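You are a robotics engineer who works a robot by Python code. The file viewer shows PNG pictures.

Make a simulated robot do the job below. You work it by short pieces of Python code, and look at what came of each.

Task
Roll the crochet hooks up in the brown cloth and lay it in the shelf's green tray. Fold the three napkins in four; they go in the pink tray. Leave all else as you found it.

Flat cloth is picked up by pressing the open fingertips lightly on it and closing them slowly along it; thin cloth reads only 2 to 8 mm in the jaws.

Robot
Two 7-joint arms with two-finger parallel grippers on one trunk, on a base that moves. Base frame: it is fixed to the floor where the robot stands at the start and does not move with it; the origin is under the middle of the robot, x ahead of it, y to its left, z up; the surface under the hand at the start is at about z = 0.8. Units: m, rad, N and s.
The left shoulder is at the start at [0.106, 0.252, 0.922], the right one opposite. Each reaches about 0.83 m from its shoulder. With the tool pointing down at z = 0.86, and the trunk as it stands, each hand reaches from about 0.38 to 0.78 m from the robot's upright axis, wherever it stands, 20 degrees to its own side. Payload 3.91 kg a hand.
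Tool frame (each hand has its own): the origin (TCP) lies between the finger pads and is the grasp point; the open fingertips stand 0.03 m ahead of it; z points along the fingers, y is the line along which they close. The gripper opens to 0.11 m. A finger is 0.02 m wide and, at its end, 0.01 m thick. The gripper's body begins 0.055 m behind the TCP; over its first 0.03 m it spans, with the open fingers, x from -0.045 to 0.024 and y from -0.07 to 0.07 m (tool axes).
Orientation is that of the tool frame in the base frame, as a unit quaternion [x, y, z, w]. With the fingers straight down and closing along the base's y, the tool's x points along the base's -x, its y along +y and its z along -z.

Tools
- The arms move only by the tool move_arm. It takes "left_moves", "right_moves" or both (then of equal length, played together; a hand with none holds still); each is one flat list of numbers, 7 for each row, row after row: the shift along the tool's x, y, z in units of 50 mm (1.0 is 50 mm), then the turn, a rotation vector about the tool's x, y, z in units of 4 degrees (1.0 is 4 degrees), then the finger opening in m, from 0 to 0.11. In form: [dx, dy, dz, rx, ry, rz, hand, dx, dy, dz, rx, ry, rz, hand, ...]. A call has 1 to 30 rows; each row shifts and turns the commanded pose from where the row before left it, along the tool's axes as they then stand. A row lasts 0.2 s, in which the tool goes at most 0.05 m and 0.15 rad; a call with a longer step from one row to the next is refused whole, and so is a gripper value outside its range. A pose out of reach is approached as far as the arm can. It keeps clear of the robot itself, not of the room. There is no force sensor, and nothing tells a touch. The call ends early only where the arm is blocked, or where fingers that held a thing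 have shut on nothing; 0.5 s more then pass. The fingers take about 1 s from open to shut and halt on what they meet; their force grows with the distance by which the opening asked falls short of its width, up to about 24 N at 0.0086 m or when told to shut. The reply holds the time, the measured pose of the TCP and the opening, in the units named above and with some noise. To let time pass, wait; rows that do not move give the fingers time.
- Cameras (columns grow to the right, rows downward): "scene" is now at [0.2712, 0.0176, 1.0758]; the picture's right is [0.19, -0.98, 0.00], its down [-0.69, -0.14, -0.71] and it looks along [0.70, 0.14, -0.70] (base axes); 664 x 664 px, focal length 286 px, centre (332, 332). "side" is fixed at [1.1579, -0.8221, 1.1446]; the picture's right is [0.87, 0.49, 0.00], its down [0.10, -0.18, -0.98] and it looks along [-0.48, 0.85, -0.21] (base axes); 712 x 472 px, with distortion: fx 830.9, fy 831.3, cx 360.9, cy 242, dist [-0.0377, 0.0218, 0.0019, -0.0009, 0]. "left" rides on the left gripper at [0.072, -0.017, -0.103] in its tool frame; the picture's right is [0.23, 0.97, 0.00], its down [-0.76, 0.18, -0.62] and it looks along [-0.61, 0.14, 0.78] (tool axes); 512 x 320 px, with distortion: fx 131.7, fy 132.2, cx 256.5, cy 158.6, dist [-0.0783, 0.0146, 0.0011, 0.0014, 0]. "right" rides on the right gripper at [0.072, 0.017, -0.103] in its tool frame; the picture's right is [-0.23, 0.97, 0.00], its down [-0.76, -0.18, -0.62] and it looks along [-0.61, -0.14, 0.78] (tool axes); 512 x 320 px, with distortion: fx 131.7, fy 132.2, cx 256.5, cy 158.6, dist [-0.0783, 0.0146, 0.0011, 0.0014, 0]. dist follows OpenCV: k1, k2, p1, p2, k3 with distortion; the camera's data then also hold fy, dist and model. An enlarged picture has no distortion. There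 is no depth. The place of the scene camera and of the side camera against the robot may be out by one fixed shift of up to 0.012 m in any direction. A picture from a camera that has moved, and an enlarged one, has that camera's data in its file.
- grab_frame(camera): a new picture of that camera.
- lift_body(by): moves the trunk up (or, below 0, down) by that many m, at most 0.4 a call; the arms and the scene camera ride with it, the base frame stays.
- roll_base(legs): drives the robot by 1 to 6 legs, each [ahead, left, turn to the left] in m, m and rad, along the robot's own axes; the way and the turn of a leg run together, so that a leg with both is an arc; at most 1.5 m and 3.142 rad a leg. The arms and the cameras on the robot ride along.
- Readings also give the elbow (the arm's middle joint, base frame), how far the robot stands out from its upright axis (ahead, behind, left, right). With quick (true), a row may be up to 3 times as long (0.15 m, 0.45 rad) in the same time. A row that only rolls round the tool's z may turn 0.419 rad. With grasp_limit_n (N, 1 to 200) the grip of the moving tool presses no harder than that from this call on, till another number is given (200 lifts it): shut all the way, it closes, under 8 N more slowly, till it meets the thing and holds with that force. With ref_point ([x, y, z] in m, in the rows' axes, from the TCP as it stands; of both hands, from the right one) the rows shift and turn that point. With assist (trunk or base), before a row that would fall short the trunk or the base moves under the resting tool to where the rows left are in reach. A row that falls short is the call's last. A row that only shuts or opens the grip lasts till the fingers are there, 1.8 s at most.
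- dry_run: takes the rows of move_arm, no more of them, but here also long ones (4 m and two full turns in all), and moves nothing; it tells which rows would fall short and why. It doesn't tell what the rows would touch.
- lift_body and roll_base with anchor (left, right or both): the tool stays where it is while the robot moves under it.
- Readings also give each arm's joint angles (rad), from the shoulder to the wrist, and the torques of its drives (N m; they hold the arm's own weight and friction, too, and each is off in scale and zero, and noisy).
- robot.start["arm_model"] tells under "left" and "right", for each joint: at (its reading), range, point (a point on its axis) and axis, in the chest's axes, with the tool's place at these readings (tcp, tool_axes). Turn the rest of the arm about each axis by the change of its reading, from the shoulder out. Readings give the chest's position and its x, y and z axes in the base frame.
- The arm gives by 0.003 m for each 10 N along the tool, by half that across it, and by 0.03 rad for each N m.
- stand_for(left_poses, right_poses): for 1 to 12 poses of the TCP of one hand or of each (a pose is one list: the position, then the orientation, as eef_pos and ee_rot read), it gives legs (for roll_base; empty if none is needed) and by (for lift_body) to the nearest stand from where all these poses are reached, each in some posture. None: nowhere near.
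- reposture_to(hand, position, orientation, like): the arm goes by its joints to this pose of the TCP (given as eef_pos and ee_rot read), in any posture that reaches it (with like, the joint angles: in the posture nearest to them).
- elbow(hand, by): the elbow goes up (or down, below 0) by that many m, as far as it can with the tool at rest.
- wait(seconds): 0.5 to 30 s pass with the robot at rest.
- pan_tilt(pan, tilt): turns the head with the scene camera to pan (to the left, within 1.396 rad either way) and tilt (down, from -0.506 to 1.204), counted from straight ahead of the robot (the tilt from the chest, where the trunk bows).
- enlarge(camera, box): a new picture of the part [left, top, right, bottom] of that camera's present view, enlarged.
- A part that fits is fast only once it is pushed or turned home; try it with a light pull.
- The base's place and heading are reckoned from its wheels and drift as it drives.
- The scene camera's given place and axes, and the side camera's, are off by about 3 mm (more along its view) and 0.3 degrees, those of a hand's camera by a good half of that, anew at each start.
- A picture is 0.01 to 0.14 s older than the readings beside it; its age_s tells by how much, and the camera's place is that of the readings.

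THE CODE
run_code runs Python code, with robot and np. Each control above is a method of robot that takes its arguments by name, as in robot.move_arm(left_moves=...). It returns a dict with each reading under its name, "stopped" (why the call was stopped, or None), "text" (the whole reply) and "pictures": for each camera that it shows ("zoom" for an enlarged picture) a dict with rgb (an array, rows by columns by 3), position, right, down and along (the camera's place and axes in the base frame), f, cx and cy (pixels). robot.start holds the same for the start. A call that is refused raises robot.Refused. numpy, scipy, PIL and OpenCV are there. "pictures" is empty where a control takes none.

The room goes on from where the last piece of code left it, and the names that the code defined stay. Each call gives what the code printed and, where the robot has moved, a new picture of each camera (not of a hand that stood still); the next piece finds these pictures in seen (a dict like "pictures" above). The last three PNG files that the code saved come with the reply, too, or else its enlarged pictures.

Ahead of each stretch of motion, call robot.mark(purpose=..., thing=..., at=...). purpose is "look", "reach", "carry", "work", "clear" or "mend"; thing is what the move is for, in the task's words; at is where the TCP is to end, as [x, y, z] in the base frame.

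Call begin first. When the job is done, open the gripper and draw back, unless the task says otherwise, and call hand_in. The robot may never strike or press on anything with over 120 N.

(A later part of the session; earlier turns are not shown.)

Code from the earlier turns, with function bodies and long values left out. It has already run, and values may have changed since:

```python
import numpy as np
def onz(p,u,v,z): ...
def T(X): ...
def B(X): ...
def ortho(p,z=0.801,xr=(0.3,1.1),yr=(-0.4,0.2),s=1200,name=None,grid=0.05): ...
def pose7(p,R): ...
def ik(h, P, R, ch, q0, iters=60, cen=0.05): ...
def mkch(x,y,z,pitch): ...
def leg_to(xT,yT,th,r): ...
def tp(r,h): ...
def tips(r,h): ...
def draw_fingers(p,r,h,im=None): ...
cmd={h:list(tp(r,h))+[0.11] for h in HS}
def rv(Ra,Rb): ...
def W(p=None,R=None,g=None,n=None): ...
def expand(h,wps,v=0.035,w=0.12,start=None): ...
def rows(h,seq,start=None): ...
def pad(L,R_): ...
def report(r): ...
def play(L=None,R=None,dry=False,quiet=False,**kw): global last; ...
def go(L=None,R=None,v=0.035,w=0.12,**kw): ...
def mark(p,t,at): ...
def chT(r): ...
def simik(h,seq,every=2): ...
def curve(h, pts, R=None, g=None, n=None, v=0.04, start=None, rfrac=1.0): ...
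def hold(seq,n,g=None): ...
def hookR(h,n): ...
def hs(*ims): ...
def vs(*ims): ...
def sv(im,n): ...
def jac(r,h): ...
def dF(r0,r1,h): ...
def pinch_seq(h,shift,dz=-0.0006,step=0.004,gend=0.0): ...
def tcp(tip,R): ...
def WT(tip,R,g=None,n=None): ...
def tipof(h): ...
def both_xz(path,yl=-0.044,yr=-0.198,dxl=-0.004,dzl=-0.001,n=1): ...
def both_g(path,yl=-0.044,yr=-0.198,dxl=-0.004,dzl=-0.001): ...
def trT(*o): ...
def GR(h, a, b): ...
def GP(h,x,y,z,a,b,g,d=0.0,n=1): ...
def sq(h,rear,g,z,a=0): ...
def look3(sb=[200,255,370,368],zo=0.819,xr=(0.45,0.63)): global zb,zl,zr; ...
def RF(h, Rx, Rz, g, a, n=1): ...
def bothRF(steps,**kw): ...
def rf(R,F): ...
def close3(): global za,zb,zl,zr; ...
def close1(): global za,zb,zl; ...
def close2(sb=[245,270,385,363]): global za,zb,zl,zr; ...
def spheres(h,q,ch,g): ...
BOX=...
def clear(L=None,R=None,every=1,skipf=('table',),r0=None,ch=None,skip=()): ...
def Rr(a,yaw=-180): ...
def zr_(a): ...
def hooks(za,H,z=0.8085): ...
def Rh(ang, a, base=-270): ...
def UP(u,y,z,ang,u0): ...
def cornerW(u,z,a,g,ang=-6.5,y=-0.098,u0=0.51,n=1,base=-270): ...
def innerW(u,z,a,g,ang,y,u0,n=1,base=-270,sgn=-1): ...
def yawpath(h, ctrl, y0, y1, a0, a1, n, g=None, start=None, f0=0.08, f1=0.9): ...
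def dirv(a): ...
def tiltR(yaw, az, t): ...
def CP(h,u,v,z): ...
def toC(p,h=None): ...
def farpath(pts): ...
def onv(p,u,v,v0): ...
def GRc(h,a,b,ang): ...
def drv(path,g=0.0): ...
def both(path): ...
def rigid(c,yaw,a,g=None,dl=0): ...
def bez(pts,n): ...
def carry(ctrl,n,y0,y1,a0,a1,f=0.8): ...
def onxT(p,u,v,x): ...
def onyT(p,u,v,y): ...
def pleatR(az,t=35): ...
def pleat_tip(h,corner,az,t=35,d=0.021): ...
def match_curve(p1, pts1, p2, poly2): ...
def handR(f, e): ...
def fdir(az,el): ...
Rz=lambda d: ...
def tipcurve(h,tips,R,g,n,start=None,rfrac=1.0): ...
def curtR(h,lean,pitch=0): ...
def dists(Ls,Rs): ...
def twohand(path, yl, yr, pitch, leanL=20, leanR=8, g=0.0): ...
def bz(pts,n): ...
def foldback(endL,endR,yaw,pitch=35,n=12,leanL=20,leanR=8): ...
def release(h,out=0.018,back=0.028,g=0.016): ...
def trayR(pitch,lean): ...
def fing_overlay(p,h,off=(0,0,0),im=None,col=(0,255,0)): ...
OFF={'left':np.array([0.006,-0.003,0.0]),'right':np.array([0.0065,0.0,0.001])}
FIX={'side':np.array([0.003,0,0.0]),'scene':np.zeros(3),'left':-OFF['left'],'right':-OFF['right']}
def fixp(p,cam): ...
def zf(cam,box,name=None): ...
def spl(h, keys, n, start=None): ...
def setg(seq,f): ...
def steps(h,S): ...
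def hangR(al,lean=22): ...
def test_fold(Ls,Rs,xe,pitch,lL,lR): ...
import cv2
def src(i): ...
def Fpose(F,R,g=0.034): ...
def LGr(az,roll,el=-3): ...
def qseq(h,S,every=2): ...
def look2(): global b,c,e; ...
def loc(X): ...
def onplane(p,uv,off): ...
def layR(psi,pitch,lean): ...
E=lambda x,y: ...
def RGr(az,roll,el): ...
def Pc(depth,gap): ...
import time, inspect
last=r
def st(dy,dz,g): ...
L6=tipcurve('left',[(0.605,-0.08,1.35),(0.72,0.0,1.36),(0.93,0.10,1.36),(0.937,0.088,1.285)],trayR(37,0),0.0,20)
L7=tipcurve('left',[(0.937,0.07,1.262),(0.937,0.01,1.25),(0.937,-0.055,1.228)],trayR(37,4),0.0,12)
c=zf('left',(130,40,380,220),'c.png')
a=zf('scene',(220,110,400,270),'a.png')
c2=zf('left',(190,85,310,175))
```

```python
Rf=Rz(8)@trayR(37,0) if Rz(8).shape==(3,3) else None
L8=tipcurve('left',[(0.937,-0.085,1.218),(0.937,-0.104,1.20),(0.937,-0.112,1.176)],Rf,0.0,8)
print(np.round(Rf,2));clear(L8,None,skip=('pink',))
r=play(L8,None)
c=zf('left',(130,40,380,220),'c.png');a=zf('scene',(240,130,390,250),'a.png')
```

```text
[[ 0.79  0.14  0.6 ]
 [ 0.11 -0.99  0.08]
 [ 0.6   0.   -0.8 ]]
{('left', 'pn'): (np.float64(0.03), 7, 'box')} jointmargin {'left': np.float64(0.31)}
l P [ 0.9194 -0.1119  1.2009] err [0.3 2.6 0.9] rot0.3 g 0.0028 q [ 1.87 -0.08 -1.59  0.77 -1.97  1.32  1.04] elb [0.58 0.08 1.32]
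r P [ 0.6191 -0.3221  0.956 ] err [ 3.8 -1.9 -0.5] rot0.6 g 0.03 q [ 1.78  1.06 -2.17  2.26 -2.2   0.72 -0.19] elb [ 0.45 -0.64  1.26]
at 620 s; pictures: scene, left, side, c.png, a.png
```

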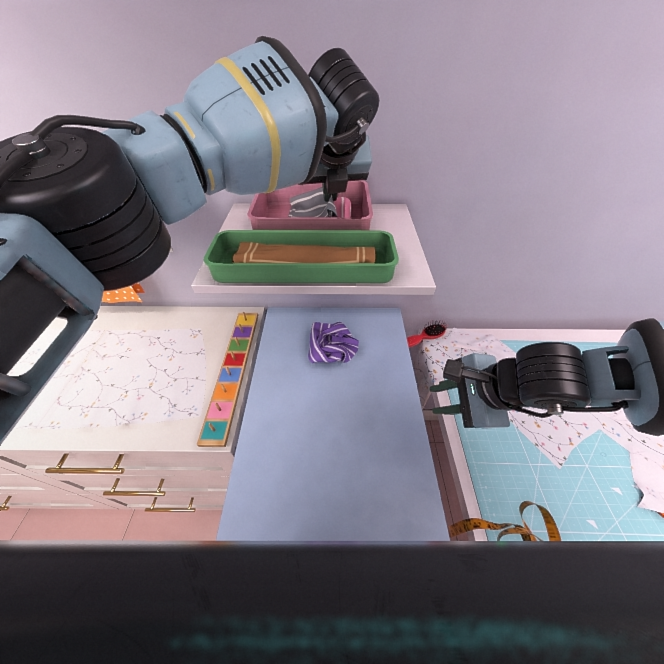

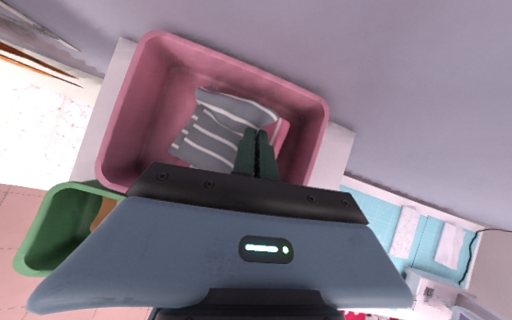

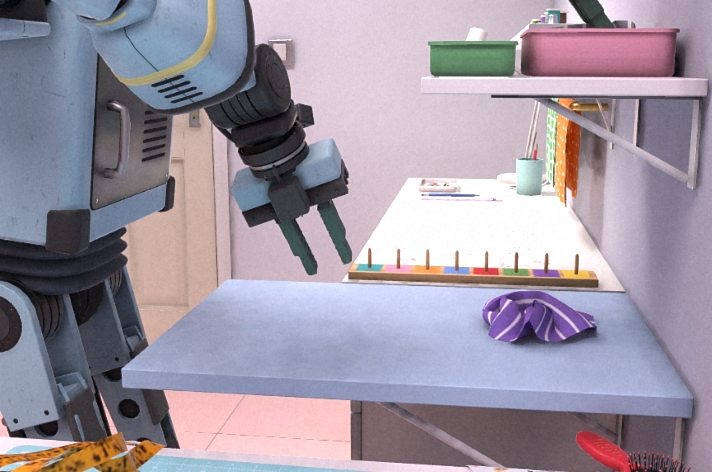

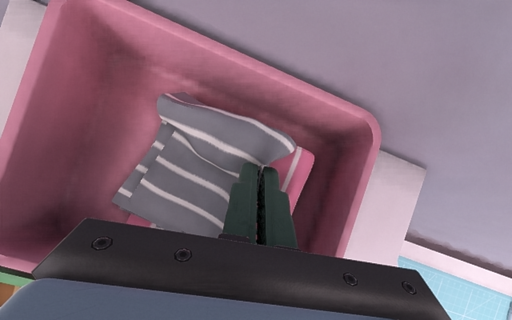

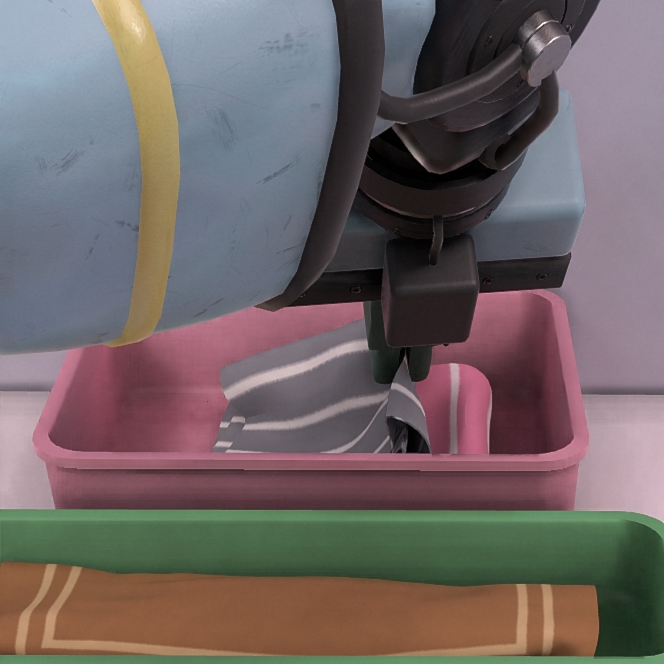

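```python
t=tipof('left');Rc=cmd['left'][1]
L9=[(tcp(t+d,Rc),Rc,0.024) for d in ([0,-0.003,-0.002],[0,-0.007,-0.004],[0,-0.012,-0.003],[-0.001,-0.017,0.003],[-0.004,-0.021,0.014],[-0.009,-0.022,0.028])]
L9+=tipcurve('left',[t+[-0.03,-0.018,0.075],(0.84,-0.09,1.28)],trayR(37,0),0.024,6,start=L9[-1])
clear(L9,None,skip=('pink',))
mark('clear','grey napkin',L9[-1][0])
r=play(L9,None)
c=zf('left',(150,0,380,160));sv(cv2.resize(c['rgb'],None,fx=2,fy=2,interpolation=cv2.INTER_CUBIC),'c.png');a=zf('scene',(240,130,390,250),'a.png')
```

```text
{('left', 'shelf'): (np.float64(0.036), 1, 'fing'), ('left', 'pn'): (np.float64(0.026), 1, 'box'), ('left', 'pr'): (np.float64(0.014), 4, 'fing')} jointmargin {'left': np.float64(0.23)}
l P [ 0.8223 -0.0875  1.3056] err [0.3 2.5 1.6] rot0.2 g 0.0238 q [ 2.05  0.2  -1.48  1.34 -1.86  1.53  1.13] elb [0.57 0.18 1.38]
r P [ 0.6191 -0.3221  0.9559] err [ 3.7 -1.8 -0.6] rot0.6 g 0.03 q [ 1.77  1.06 -2.17  2.26 -2.2   0.72 -0.19] elb [ 0.45 -0.64  1.26]
at 623 s; pictures: scene, left, side, c.png, a.png
```

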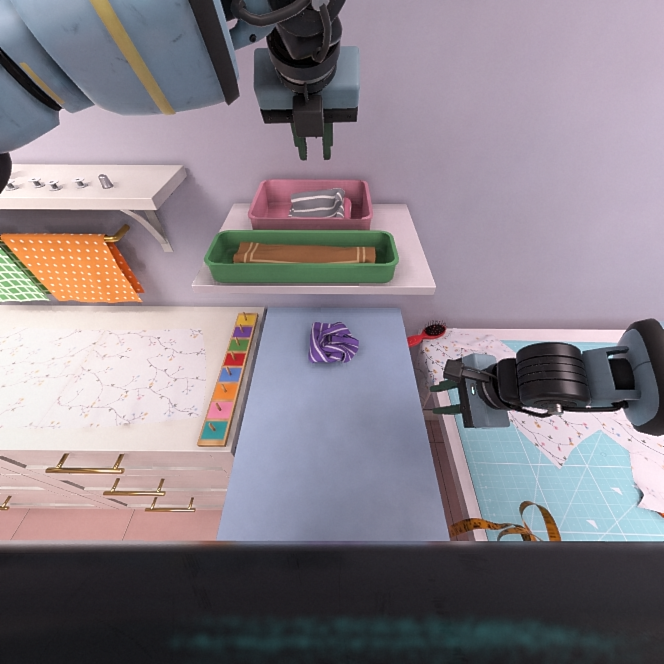

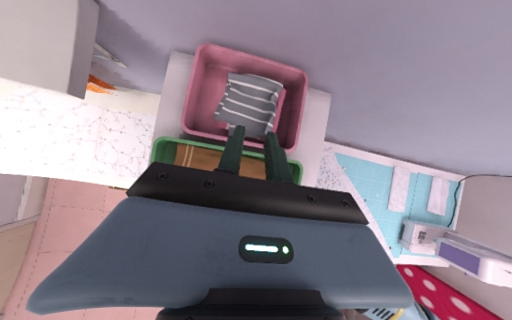

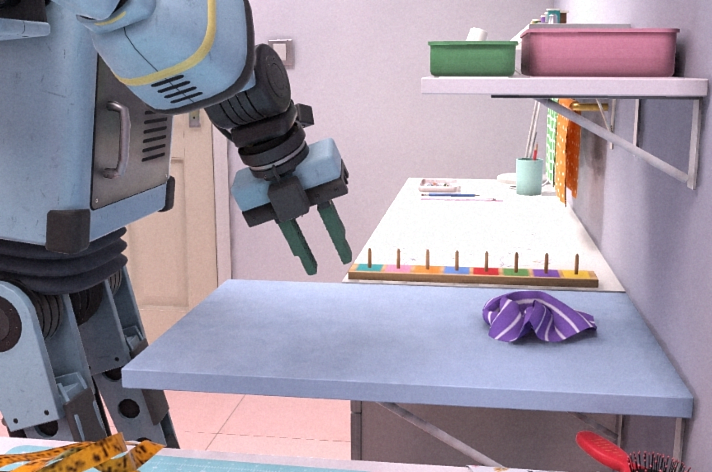

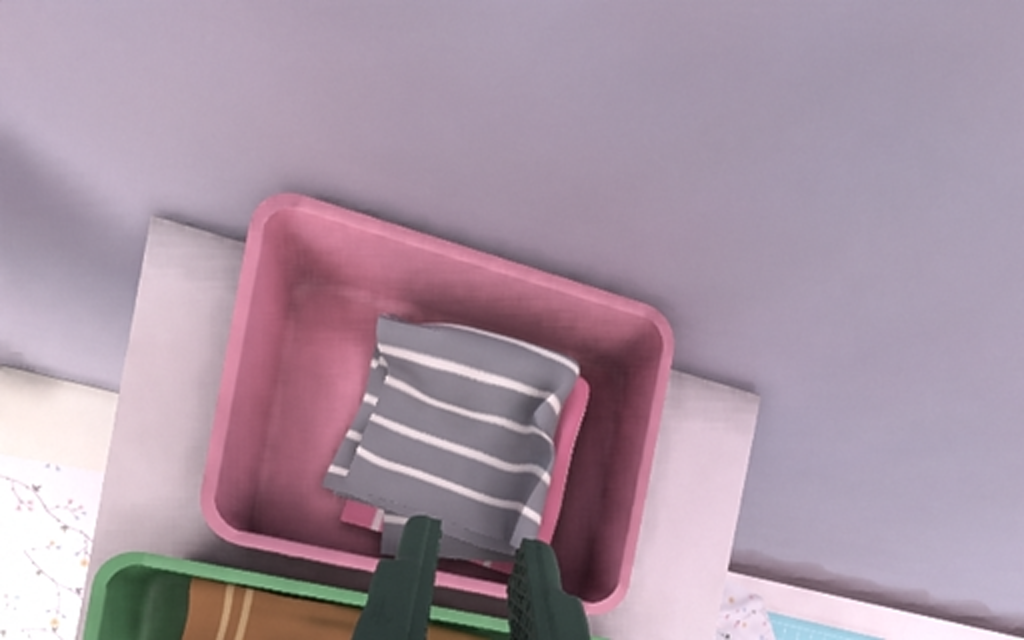

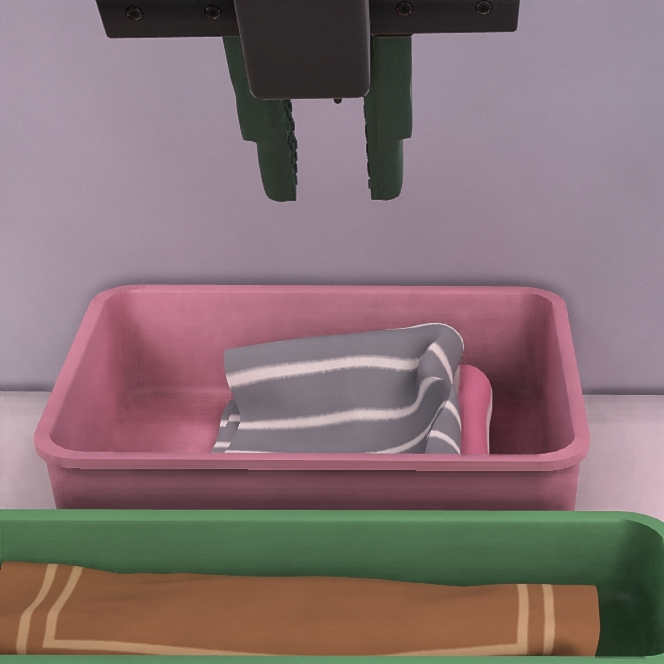

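```python
cz=zf('left',(205,60,305,145));sv(cv2.resize(cz['rgb'],None,fx=2,fy=2,interpolation=cv2.INTER_CUBIC),'c.png')
i1=ortho(cz,1.152,(0.83,1.01),(-0.18,0.04),3500,None,0.02);sv(i1,'a.png')
print('far spine corner',trT((c,545/2,352/2),(a,442,324)))
print('far free corner',trT((c,380/2,316/2),(a,225,349)))
b=zf('side',(465,275,615,360));d=zf('scene',(298,308,370,380));sv(hs(b['rgb'],d['rgb']),'b.png')
```

```text
far spine corner (array([ 0.9653, -0.1181,  1.1827]), [0.0077, 0.0077])
far free corner (array([ 0.9645, -0.0224,  1.1733]), [0.0008, 0.0008])
at 623 s; pictures: c.png, a.png, b.png
```

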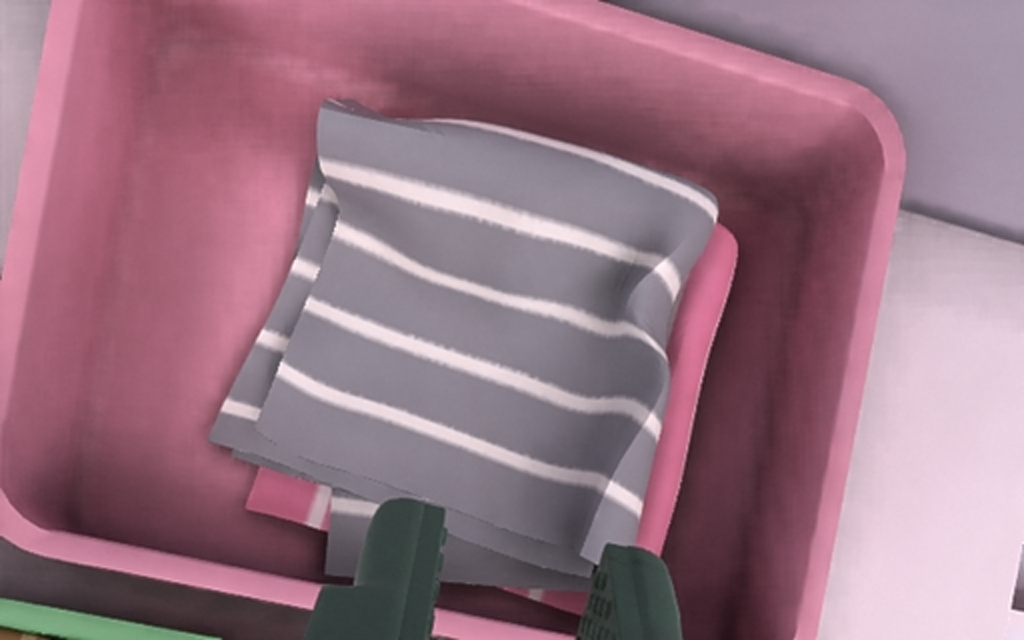

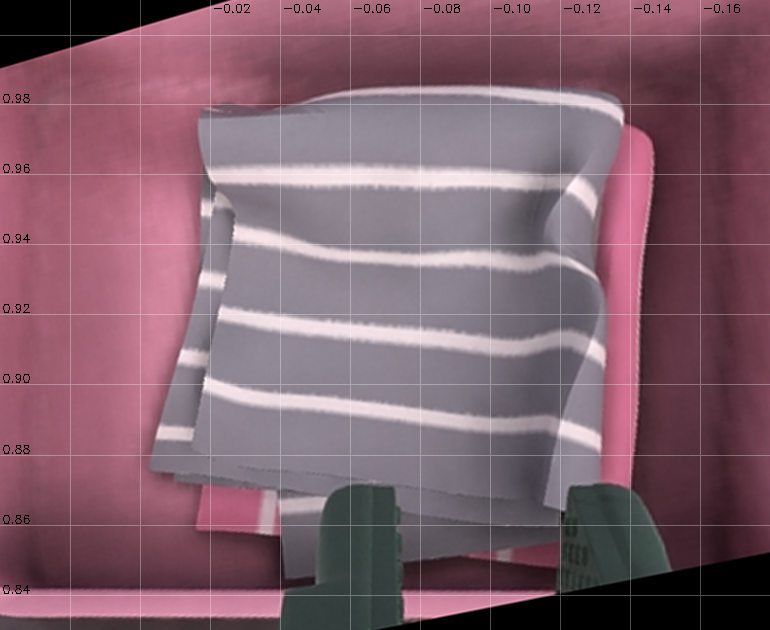

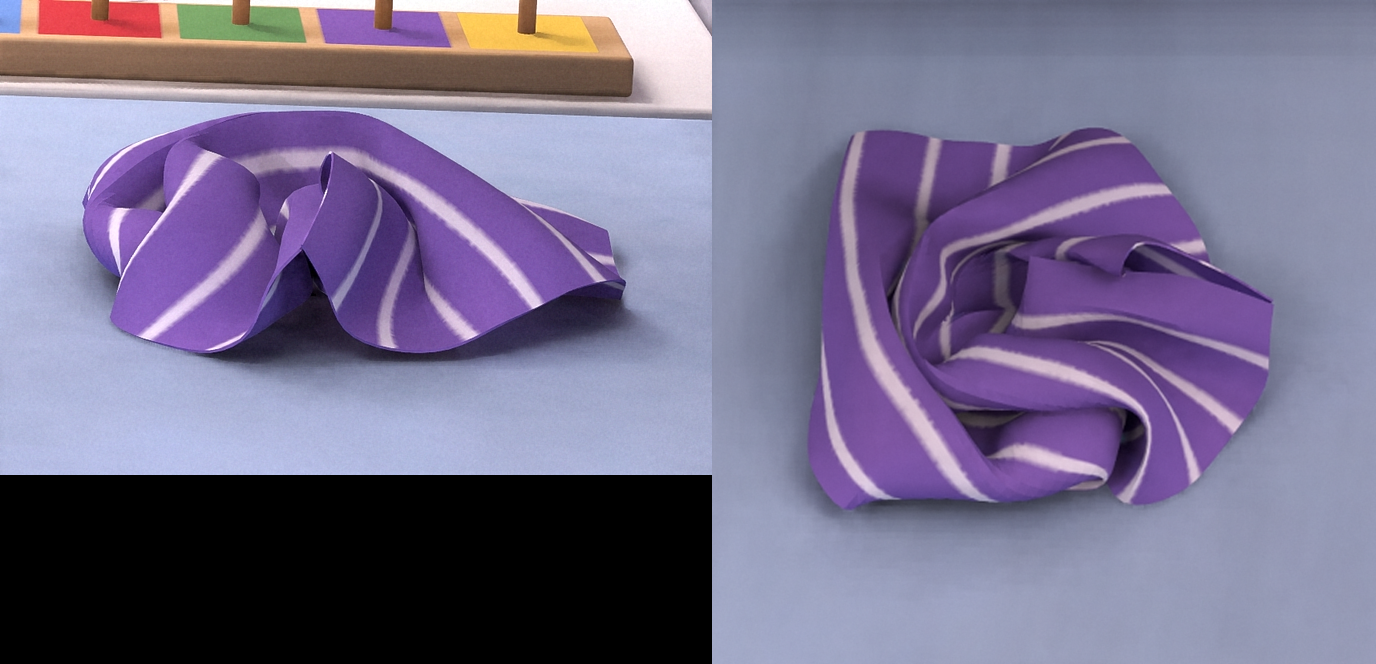

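```python
e=zf('right',(268,0,348,70));sv(cv2.resize(e['rgb'],None,fx=2,fy=2,interpolation=cv2.INTER_CUBIC),'c.png')
d=zf('scene',(302,314,366,372),'a.png');b=zf('side',(472,280,606,352),'b.png')
```

```text
at 623 s; pictures: c.png, a.png, b.png
```

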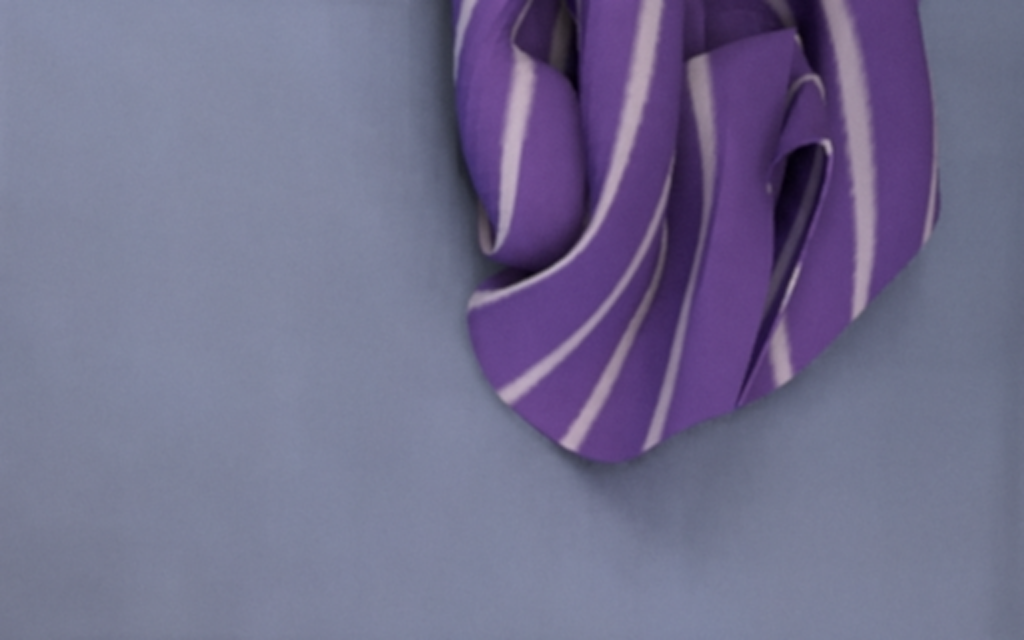

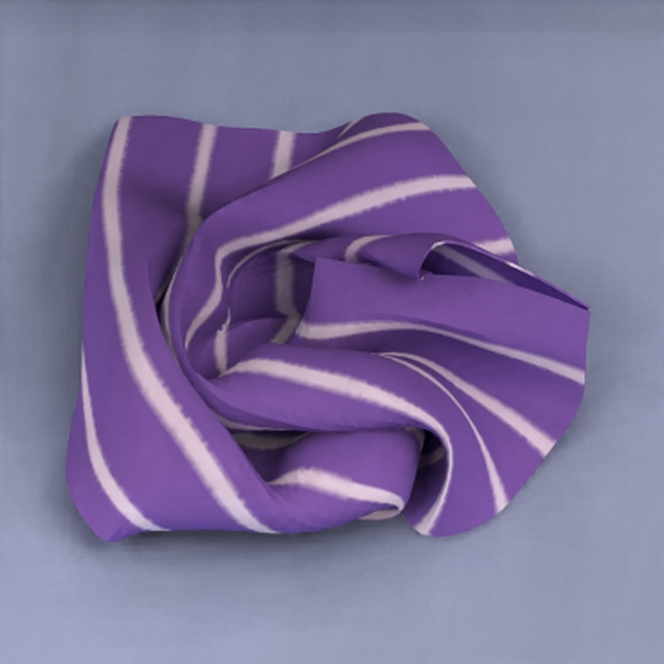

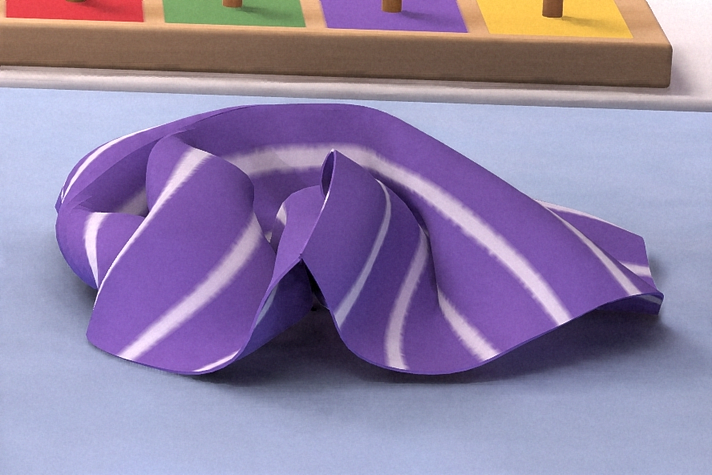

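```python
def e2(u,v): return (e,u/2,v/2)
pts={'apex':[(d,590,307),(b,301,260),e2(738,405)],
'n1':[(d,584,381),(b,265,322),e2(652,447)],
'n2':[(d,550,450),(b,205,372),e2(570,447)],
'n3':[(d,503,510),(b,128,358),e2(505,398)],
'f1':[(b,338,325),e2(745,395)],
'f2':[(d,512,245),(b,395,370),e2(785,384)],
'f3':[(d,474,182),(b,490,358),e2(858,315)],
'loop':[(d,440,242),(b,333,150),e2(828,143)],
'edgefold':[(d,316,258),e2(795,30)],
'edgemid':[(d,420,279),e2(770,190)],
'st1':[(d,297,332),e2(695,60)]}
for k,v in pts.items(): print(k,trT(*v))
```

```text
apex (array([ 0.848 , -0.1832,  0.8342]), [0.0007, 0.0012, 0.0008])
n1 (array([ 0.8391, -0.1823,  0.8171]), [0.0023, 0.003, 0.0012])
n2 (array([ 0.8268, -0.1739,  0.8019]), [0.0016, 0.002, 0.0012])
n3 (array([ 0.8088, -0.1608,  0.8002]), [0.0018, 0.0021, 0.0012])
f1 (array([ 0.8602, -0.1774,  0.8202]), [0.003, 0.003])
f2 (array([ 0.8809, -0.169 ,  0.8113]), [0.007, 0.0104, 0.0053])
f3 (array([ 0.9036, -0.1577,  0.8122]), [0.006, 0.0103, 0.0049])
loop (array([ 0.8571, -0.1435,  0.8497]), [0.0007, 0.0019, 0.0013])
edgefold (array([ 0.8681, -0.1113,  0.8297]), [0.0004, 0.0004])
edgemid (array([ 0.8627, -0.1391,  0.828 ]), [0.0007, 0.0007])
st1 (array([ 0.8542, -0.1062,  0.8157]), [0.0005, 0.0005])
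at 623 s; pictures: none, as the robot has not moved
```

```python
Aap=np.array([0.848,-0.1832,0.8342]);ax_=dirv(72)
RA=RGr(72,0,-38);g=0.02
def inner(p,R_,g): return np.array(p)+OFF['right']-R_[:,1]*(g/2+0.005)   # tip-centre for inner finger tip at p
pre=inner(np.array([0.850,-0.180,0.818])-0.026*ax_,RA,g);print(pre)
n=22
Rs=tipcurve('right',[(0.70,-0.30,0.91),pre+[-0.02,-0.045,0.035],pre],RA,g,n)
Ls=spl('left',[(8,(0.67,-0.035,1.27),hangR(-15,40)),(15,(0.60,0.03,1.17),hangR(-52,52)),(22,(0.575,0.075,1.04),LGr(-88,0,-22))],n)
Ls=setg(Ls,lambda i:0.024)
steps('left',Ls);steps('right',Rs);print(clear(Ls,Rs,skip=('pink',)));play(Ls,Rs,dry=True)
BOX['brush']=([0.76,-0.44,0.8],[0.92,-0.32,0.84]);clear(Ls,Rs,skip=('pink',));
```

```text
[ 0.8342 -0.2001  0.819 ]
left max step 0.026 rot 0.108
right max step 0.015 rot 0.037
left row 12 unreach 0.008
left row 13 unreach 0.016
left row 14 unreach 0.016
left row 15 unreach 0.010
{('right', 'table'): (np.float64(0.039), 21, 'box')} jointmargin {'left': np.float64(0.0), 'right': np.float64(0.27)}
{'left': array([ 1.0938,  1.383 , -1.3736,  2.1202, -0.5781,  0.7363, -1.5572]), 'right': array([ 0.9978,  0.4047, -1.1747,  0.8974, -1.1831,  0.7713, -1.3406])}
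22 rows: left hand would fall short: row 13, 14, 15, 16, 17, 18, 19, 20, 21, 22 (row 13: joint 4 at its end (1 is at the shoulder); short by 0.012 m and 0.052 rad; another posture of the arm reaches the last pose; with assist the robot looks for a place from which the rows are in reach)
left row 12 unreach 0.008
left row 13 unreach 0.016
left row 14 unreach 0.016
left row 15 unreach 0.010
{('right', 'table'): (np.float64(0.039), 21, 'box'), ('right', 'brush'): (np.float64(0.013), 20, 'box')} jointmargin {'left': np.float64(0.0), 'right': np.float64(0.27)}
at 623 s; pictures: scene, side
```

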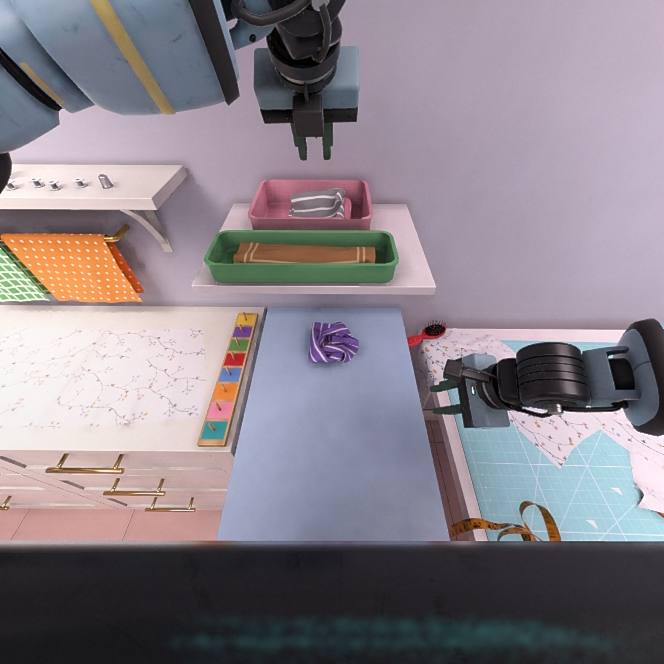

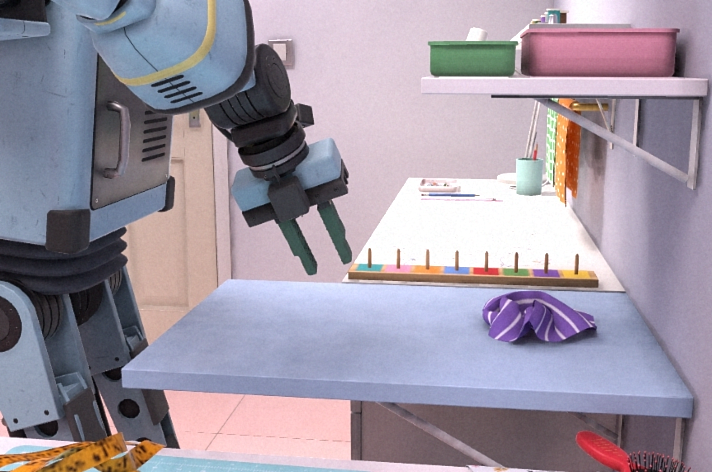

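```python
sc=zf('scene',(395,305,455,365),'a.png');sb=zf('side',(560,400,712,472),'b.png')
Rs=tipcurve('right',[(0.70,-0.29,0.92),pre+[-0.02,-0.035,0.05],pre],RA,g,n)
Ls=spl('left',[(8,(0.69,-0.03,1.275),hangR(-22,45)),(15,(0.625,0.045,1.17),hangR(-66,58)),(22,(0.60,0.085,1.04),LGr(-90,0,-22))],n)
Ls=setg(Ls,lambda i:0.024)
steps('left',Ls);steps('right',Rs);print(clear(Ls,Rs,skip=('pink',)));play(Ls,Rs,dry=True)
```

```text
left max step 0.025 rot 0.125
right max step 0.015 rot 0.037
{('right', 'shelf'): (np.float64(0.031), 8, 'cam'), ('right', 'table'): (np.float64(0.039), 21, 'box'), ('right', 'brush'): (np.float64(0.013), 21, 'box')} jointmargin {'left': np.float64(0.1), 'right': np.float64(0.27)}
{'left': array([ 1.12  ,  1.3228, -1.355 ,  1.9993, -0.5654,  0.8427, -1.567 ]), 'right': array([ 0.9966,  0.4043, -1.1717,  0.8974, -1.1861,  0.7725, -1.3399])}
22 rows: every row is in reach
at 623 s; pictures: scene, side, a.png, b.png
```

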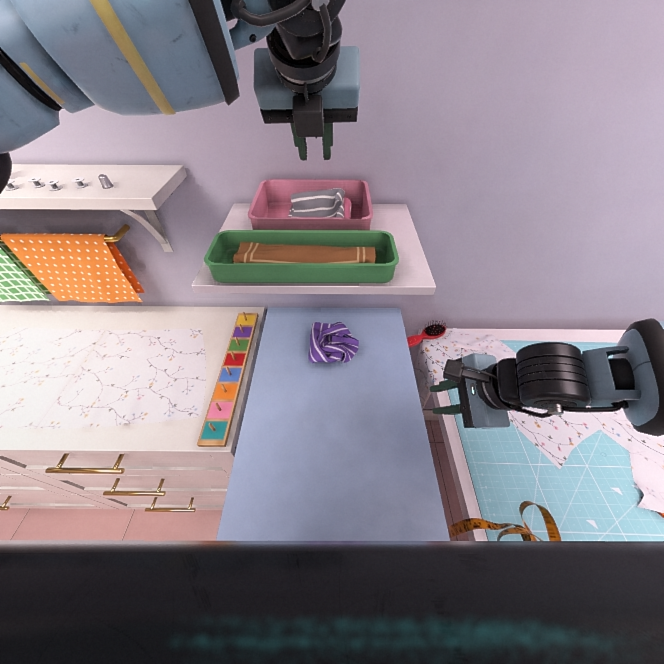

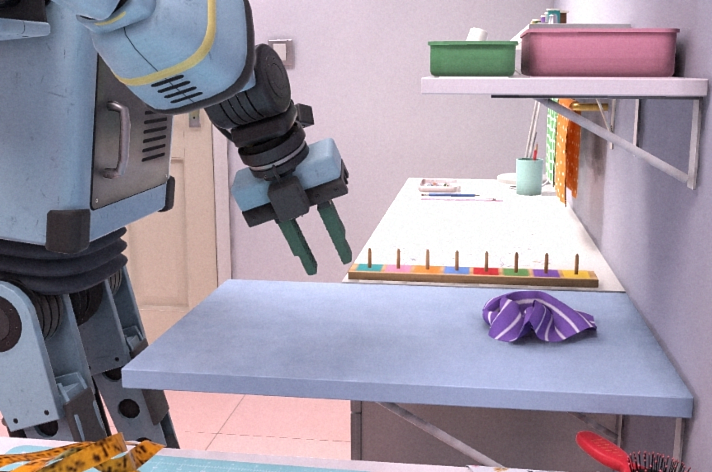

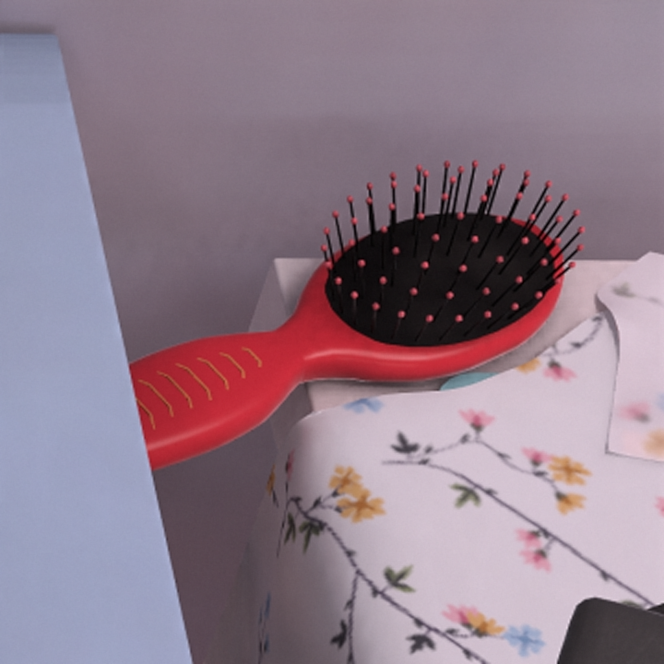

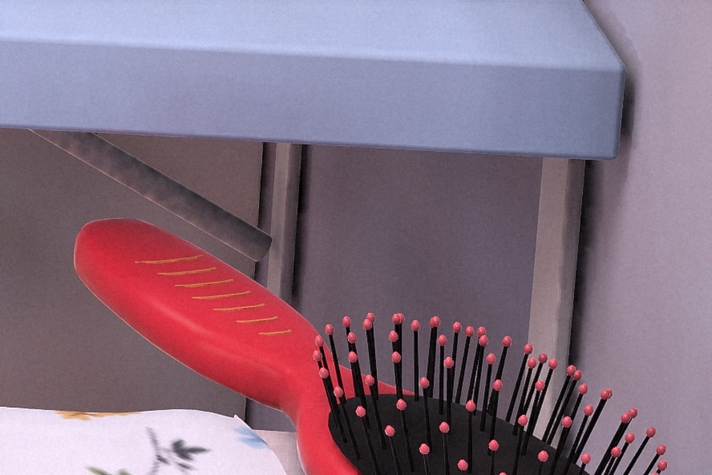

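```python
del BOX['brush']
mark('reach','purple napkin',Rs[-1][0])
r=play(Ls,Rs)
d=zf('scene',(315,318,385,388));b=zf('side',(460,270,610,360),'b.png');e=zf('right',(205,80,305,165))
sv(fing_overlay(d,'right',OFF['right']),'a.png');sv(cv2.resize(fing_overlay(e,'right',(0,0,0)),None,fx=2,fy=2,interpolation=cv2.INTER_CUBIC),'c.png')
```

```text
l P [0.6005 0.114  1.0527] err [0.5 1.2 1.5] rot0.2 g 0.0238 q [ 1.08  1.33 -1.3   2.   -0.57  0.85 -1.56] elb [0.35 0.46 1.2 ]
r P [ 0.8301 -0.2216  0.8376] err [3.2 1.  0.1] rot0.8 g 0.021 q [ 1.14  0.42 -1.49  0.88 -0.85  0.68 -1.45] elb [ 0.53 -0.47  1.09]
at 628 s; pictures: scene, right, left, side, b.png, a.png, c.png
```

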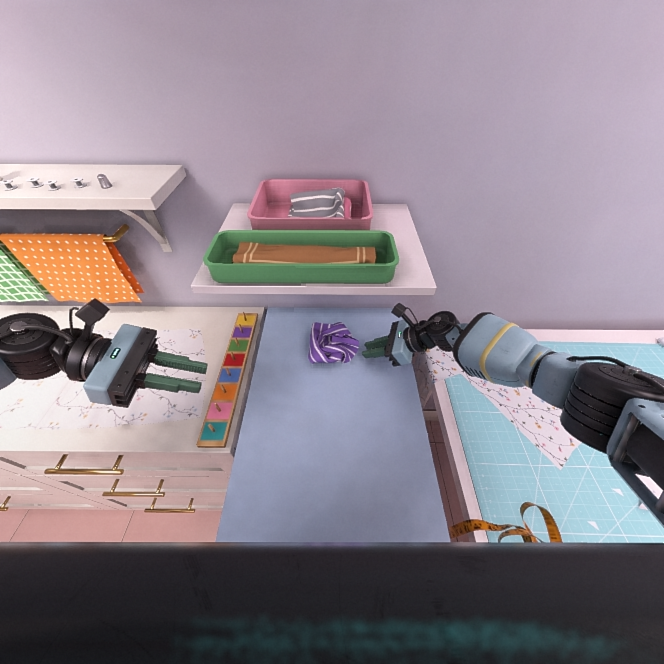

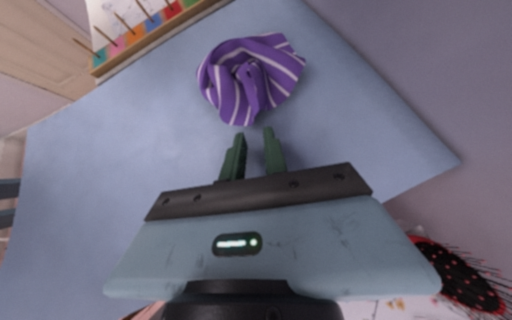

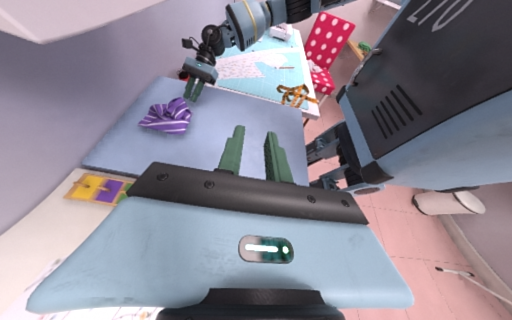

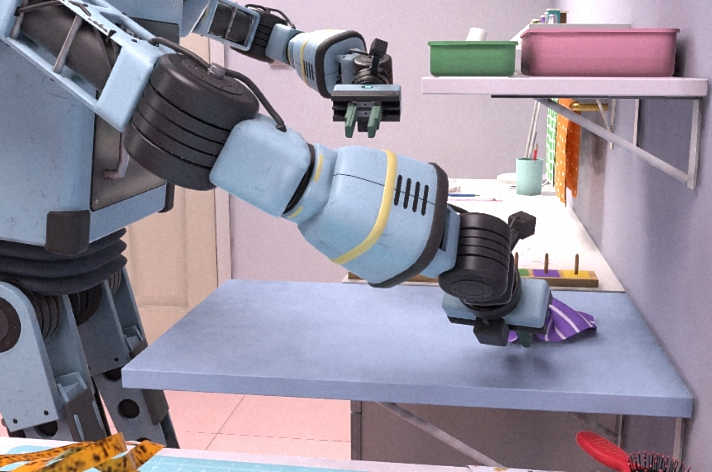

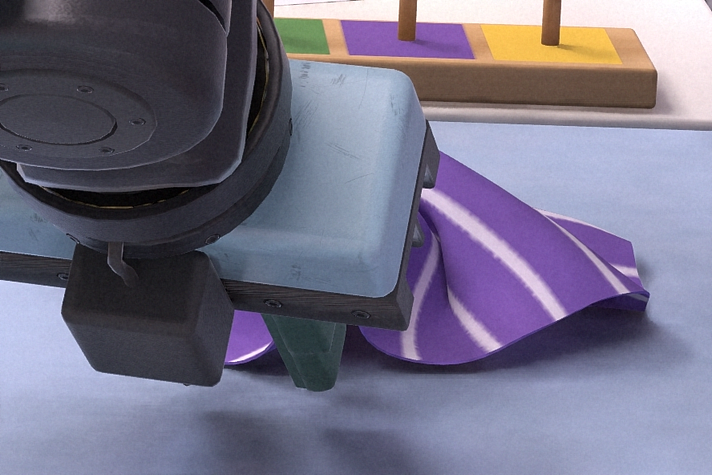

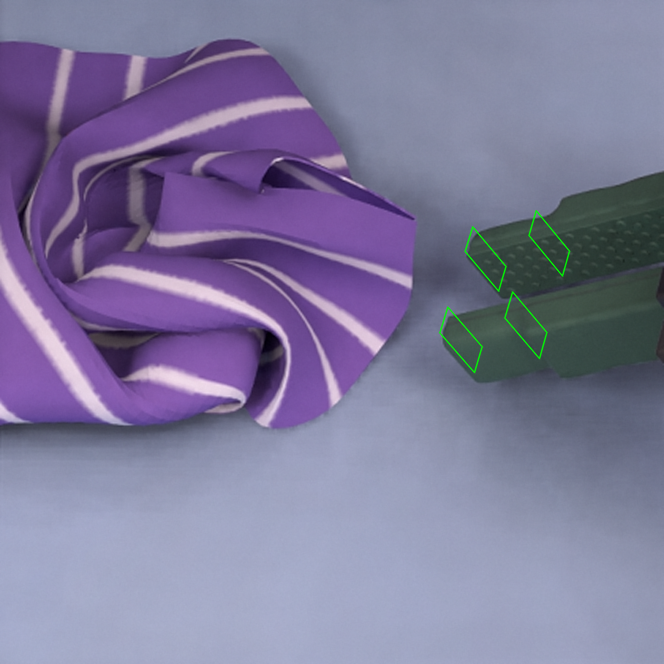

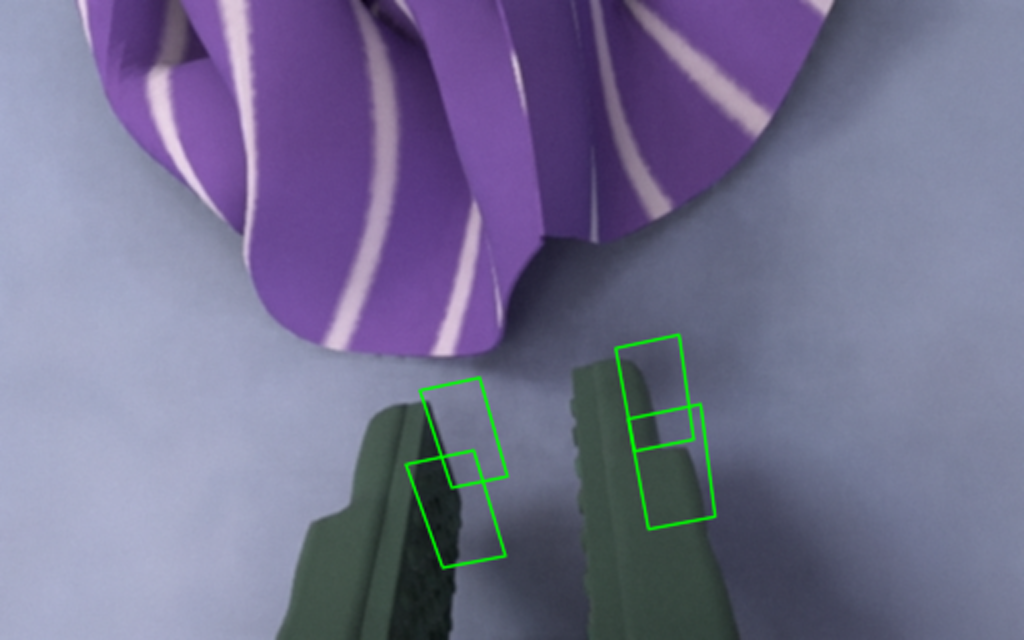

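```python
P,R=tp(last,'right')
def tl(X): return np.round(R.T@(X+OFF['right']-P),4)
for k,v in {'apex':[(d,415,219),e2(543,238)],'n1':[(d,411,281),e2(500,322)],'n2':[(d,378,348),e2(443,355)],'innertip_top_pad':[(d,472,236),e2(574,368)],'outertip_top_pad':[(d,450,312),e2(428,402)],'f1':[(b,372,338),e2(595,242)]}.items():
    X,er=trT(*v);print(k,X,er,tl(X))
print(FIX)
sv(cv2.resize(fing_overlay(e,'right',OFF['right']),None,fx=2,fy=2,interpolation=cv2.INTER_CUBIC),'c.png')
```

```text
apex [ 0.8456 -0.1818  0.8361] [0.0005, 0.0005] [0.0272 0.0092 0.0352]
n1 [ 0.8355 -0.1812  0.8204] [0.0004, 0.0004] [ 0.0133 -0.0007  0.0431]
n2 [ 0.8244 -0.1721  0.8035] [0.0007, 0.0007] [ 0.0035 -0.014   0.0578]
innertip_top_pad [ 0.8419 -0.1989  0.8316] [0.0007, 0.0007] [0.0129 0.0107 0.0244]
outertip_top_pad [ 0.8199 -0.1909  0.8261] [0.0004, 0.0004] [ 0.0093 -0.0127  0.0286]
f1 [ 0.86   -0.1695  0.81  ] [0.0028, 0.0028] [0.0166 0.0192 0.064 ]
{'side': array([0.003, 0.   , 0.   ]), 'scene': array([0., 0., 0.]), 'left': array([-0.006,  0.003, -0.   ]), 'right': array([-0.0065, -0.    , -0.001 ])}
at 628 s; pictures: c.png
```

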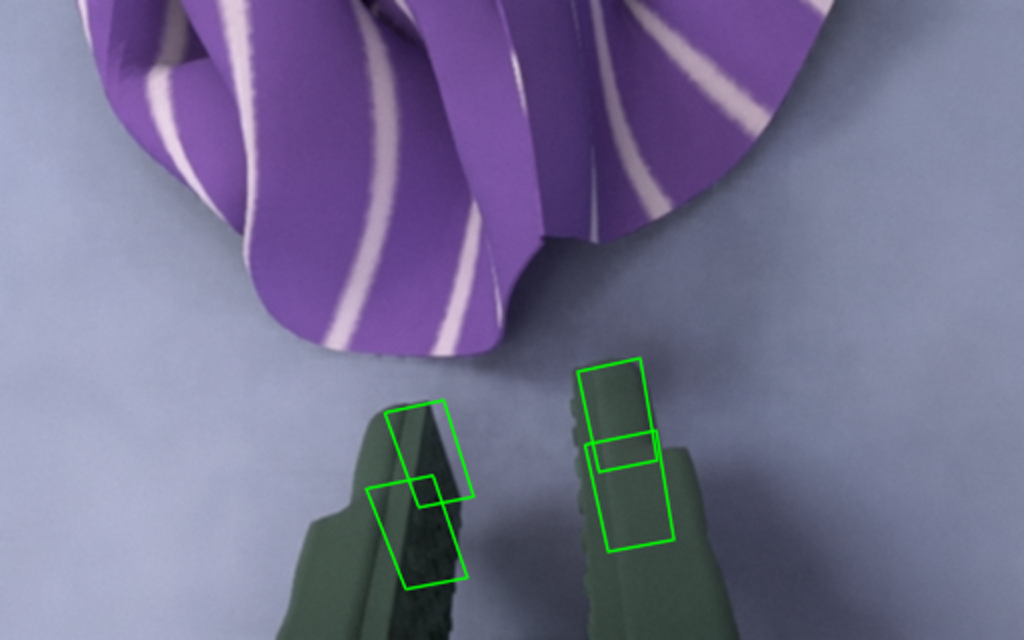

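```python
A2=np.array([0.8456,-0.1818,0.8361]);N1=np.array([0.8355,-0.1812,0.8204]);ey_=dirv(-18)
tc=P+R@[0.009,0.0153,0.03]-OFF['right'];print('top corner',tc,'along',(tc-A2)@ax_,(tc-N1)@ax_,'lat',(tc-A2)@ey_,(tc-N1)@ey_)
P0,R0,g0=cmd['right'];d0=-(tc-A2)@ax_
def pz(al,lat,dz,R_=R0,g_=g0): return (tcp(tipof0+al*ax_+lat*ey_+[0,0,dz],R_),R_,g_)
tipof0=tipof('right')
Rs=[pz(0.008,-0.004,-0.002),pz(d0-0.003,-0.0065,-0.003),pz(d0+0.003,-0.007,-0.003),pz(d0+0.007,-0.009,-0.003),pz(d0+0.009,-0.013,-0.002),pz(d0+0.010,-0.016,-0.001)]
clear(None,Rs)
r=play(None,Rs)
d=zf('scene',(315,318,385,388));e=zf('right',(205,80,305,165))
sv(d['rgb'],'a.png');sv(cv2.resize(e['rgb'],None,fx=2,fy=2,interpolation=cv2.INTER_CUBIC),'c.png')
```

```text
top corner [ 0.8469 -0.1983  0.8251] along -0.015304128735149334 -0.012753691001739448 lat 0.006367338446554555 0.01615841945776057
{('right', 'table'): (np.float64(0.036), 1, 'box')} jointmargin {'right': np.float64(0.8)}
l P [0.6    0.1142 1.0529] err [0.  1.4 1.7] rot0.2 g 0.0238 q [ 1.08  1.33 -1.3   2.   -0.58  0.85 -1.55] elb [0.35 0.46 1.2 ]
r P [ 0.8216 -0.1936  0.8359] err [ 2.1 -0.  -0.6] rot0.8 g 0.021 q [ 1.14  0.4  -1.52  0.93 -0.87  0.61 -1.4 ] elb [ 0.53 -0.47  1.09]
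at 629 s; pictures: scene, right, side, a.png, c.png
```

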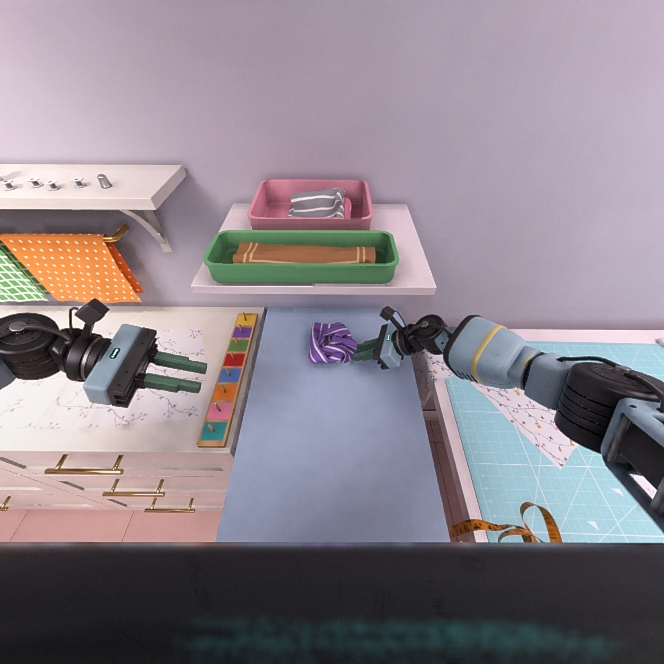

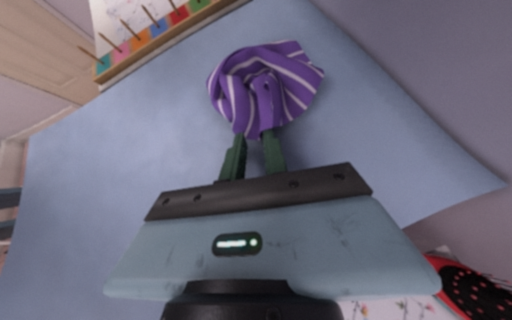

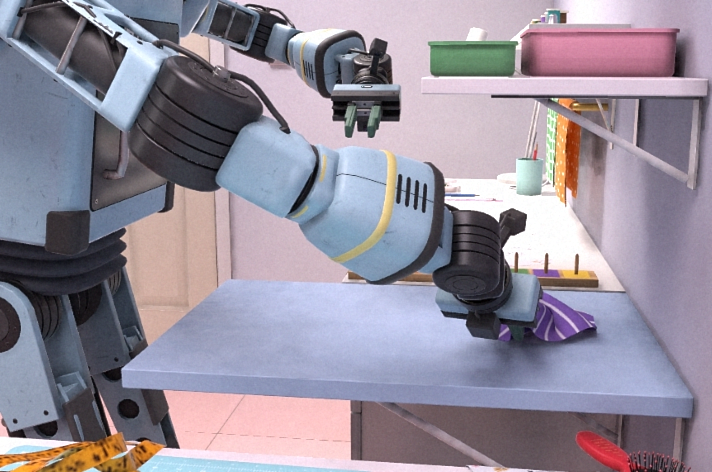

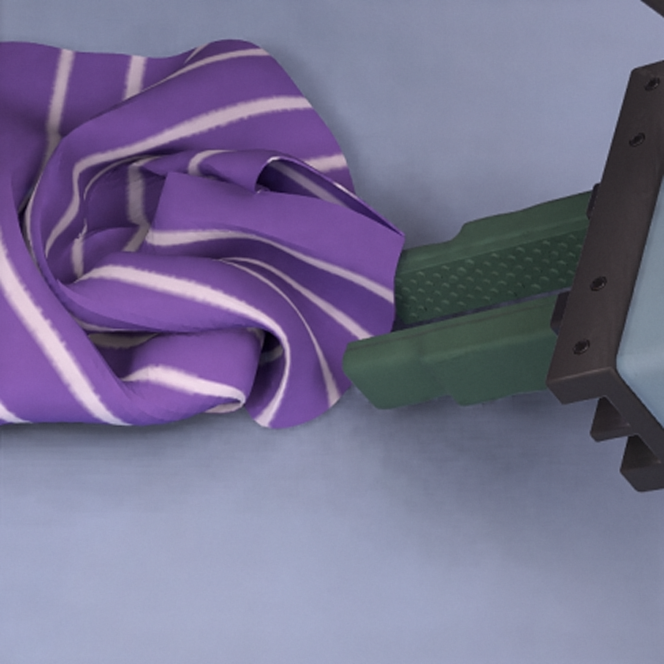

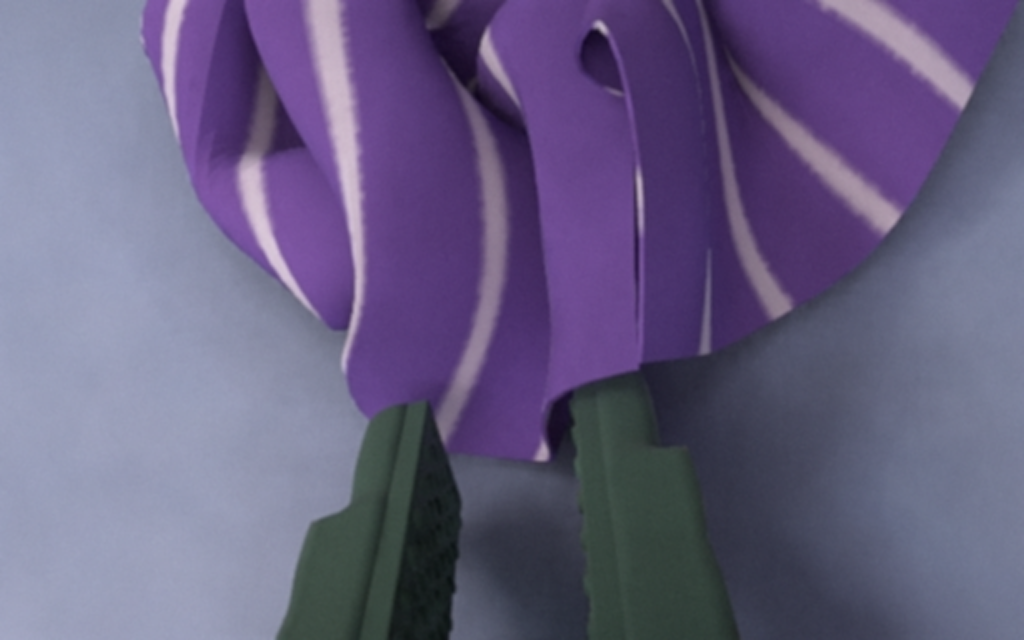

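```python
P0,R0,g0=cmd['right']
pv=P0+R0@[0,g0/2,0.025]
def pvpose(dv,R_,g_=g0): return (pv+np.array(dv)-R_@[0,g_/2,0.025],R_,g_)
Rs=[pvpose(0.004*k*ax_-0.003*k*ey_+[0,0,0.011*k],RGr(72,-22*k,-38)) for k in (0.2,0.45,0.75,1.0)]
steps('right',Rs);clear(None,Rs)
r=play(None,Rs)
d=zf('scene',(320,318,385,383));e=zf('right',(215,90,295,160));b=zf('side',(470,270,600,360),'b.png')
sv(d['rgb'],'a.png');sv(cv2.resize(e['rgb'],None,fx=2,fy=2,interpolation=cv2.INTER_CUBIC),'c.png')
```

```text
right max step 0.004 rot 0.093
{} jointmargin {'right': np.float64(0.82)}
l P [0.6    0.1142 1.0528] err [0.  1.4 1.6] rot0.2 g 0.0238 q [ 1.08  1.33 -1.3   2.   -0.58  0.85 -1.55] elb [0.35 0.46 1.2 ]
r P [ 0.8215 -0.1866  0.849 ] err [ 2.6  0.6 -0.9] rot0.8 g 0.021 q [ 1.19  0.42 -1.6   0.99 -0.84  0.57 -1.04] elb [ 0.54 -0.47  1.11]
at 630 s; pictures: scene, right, side, b.png, a.png, c.png
```

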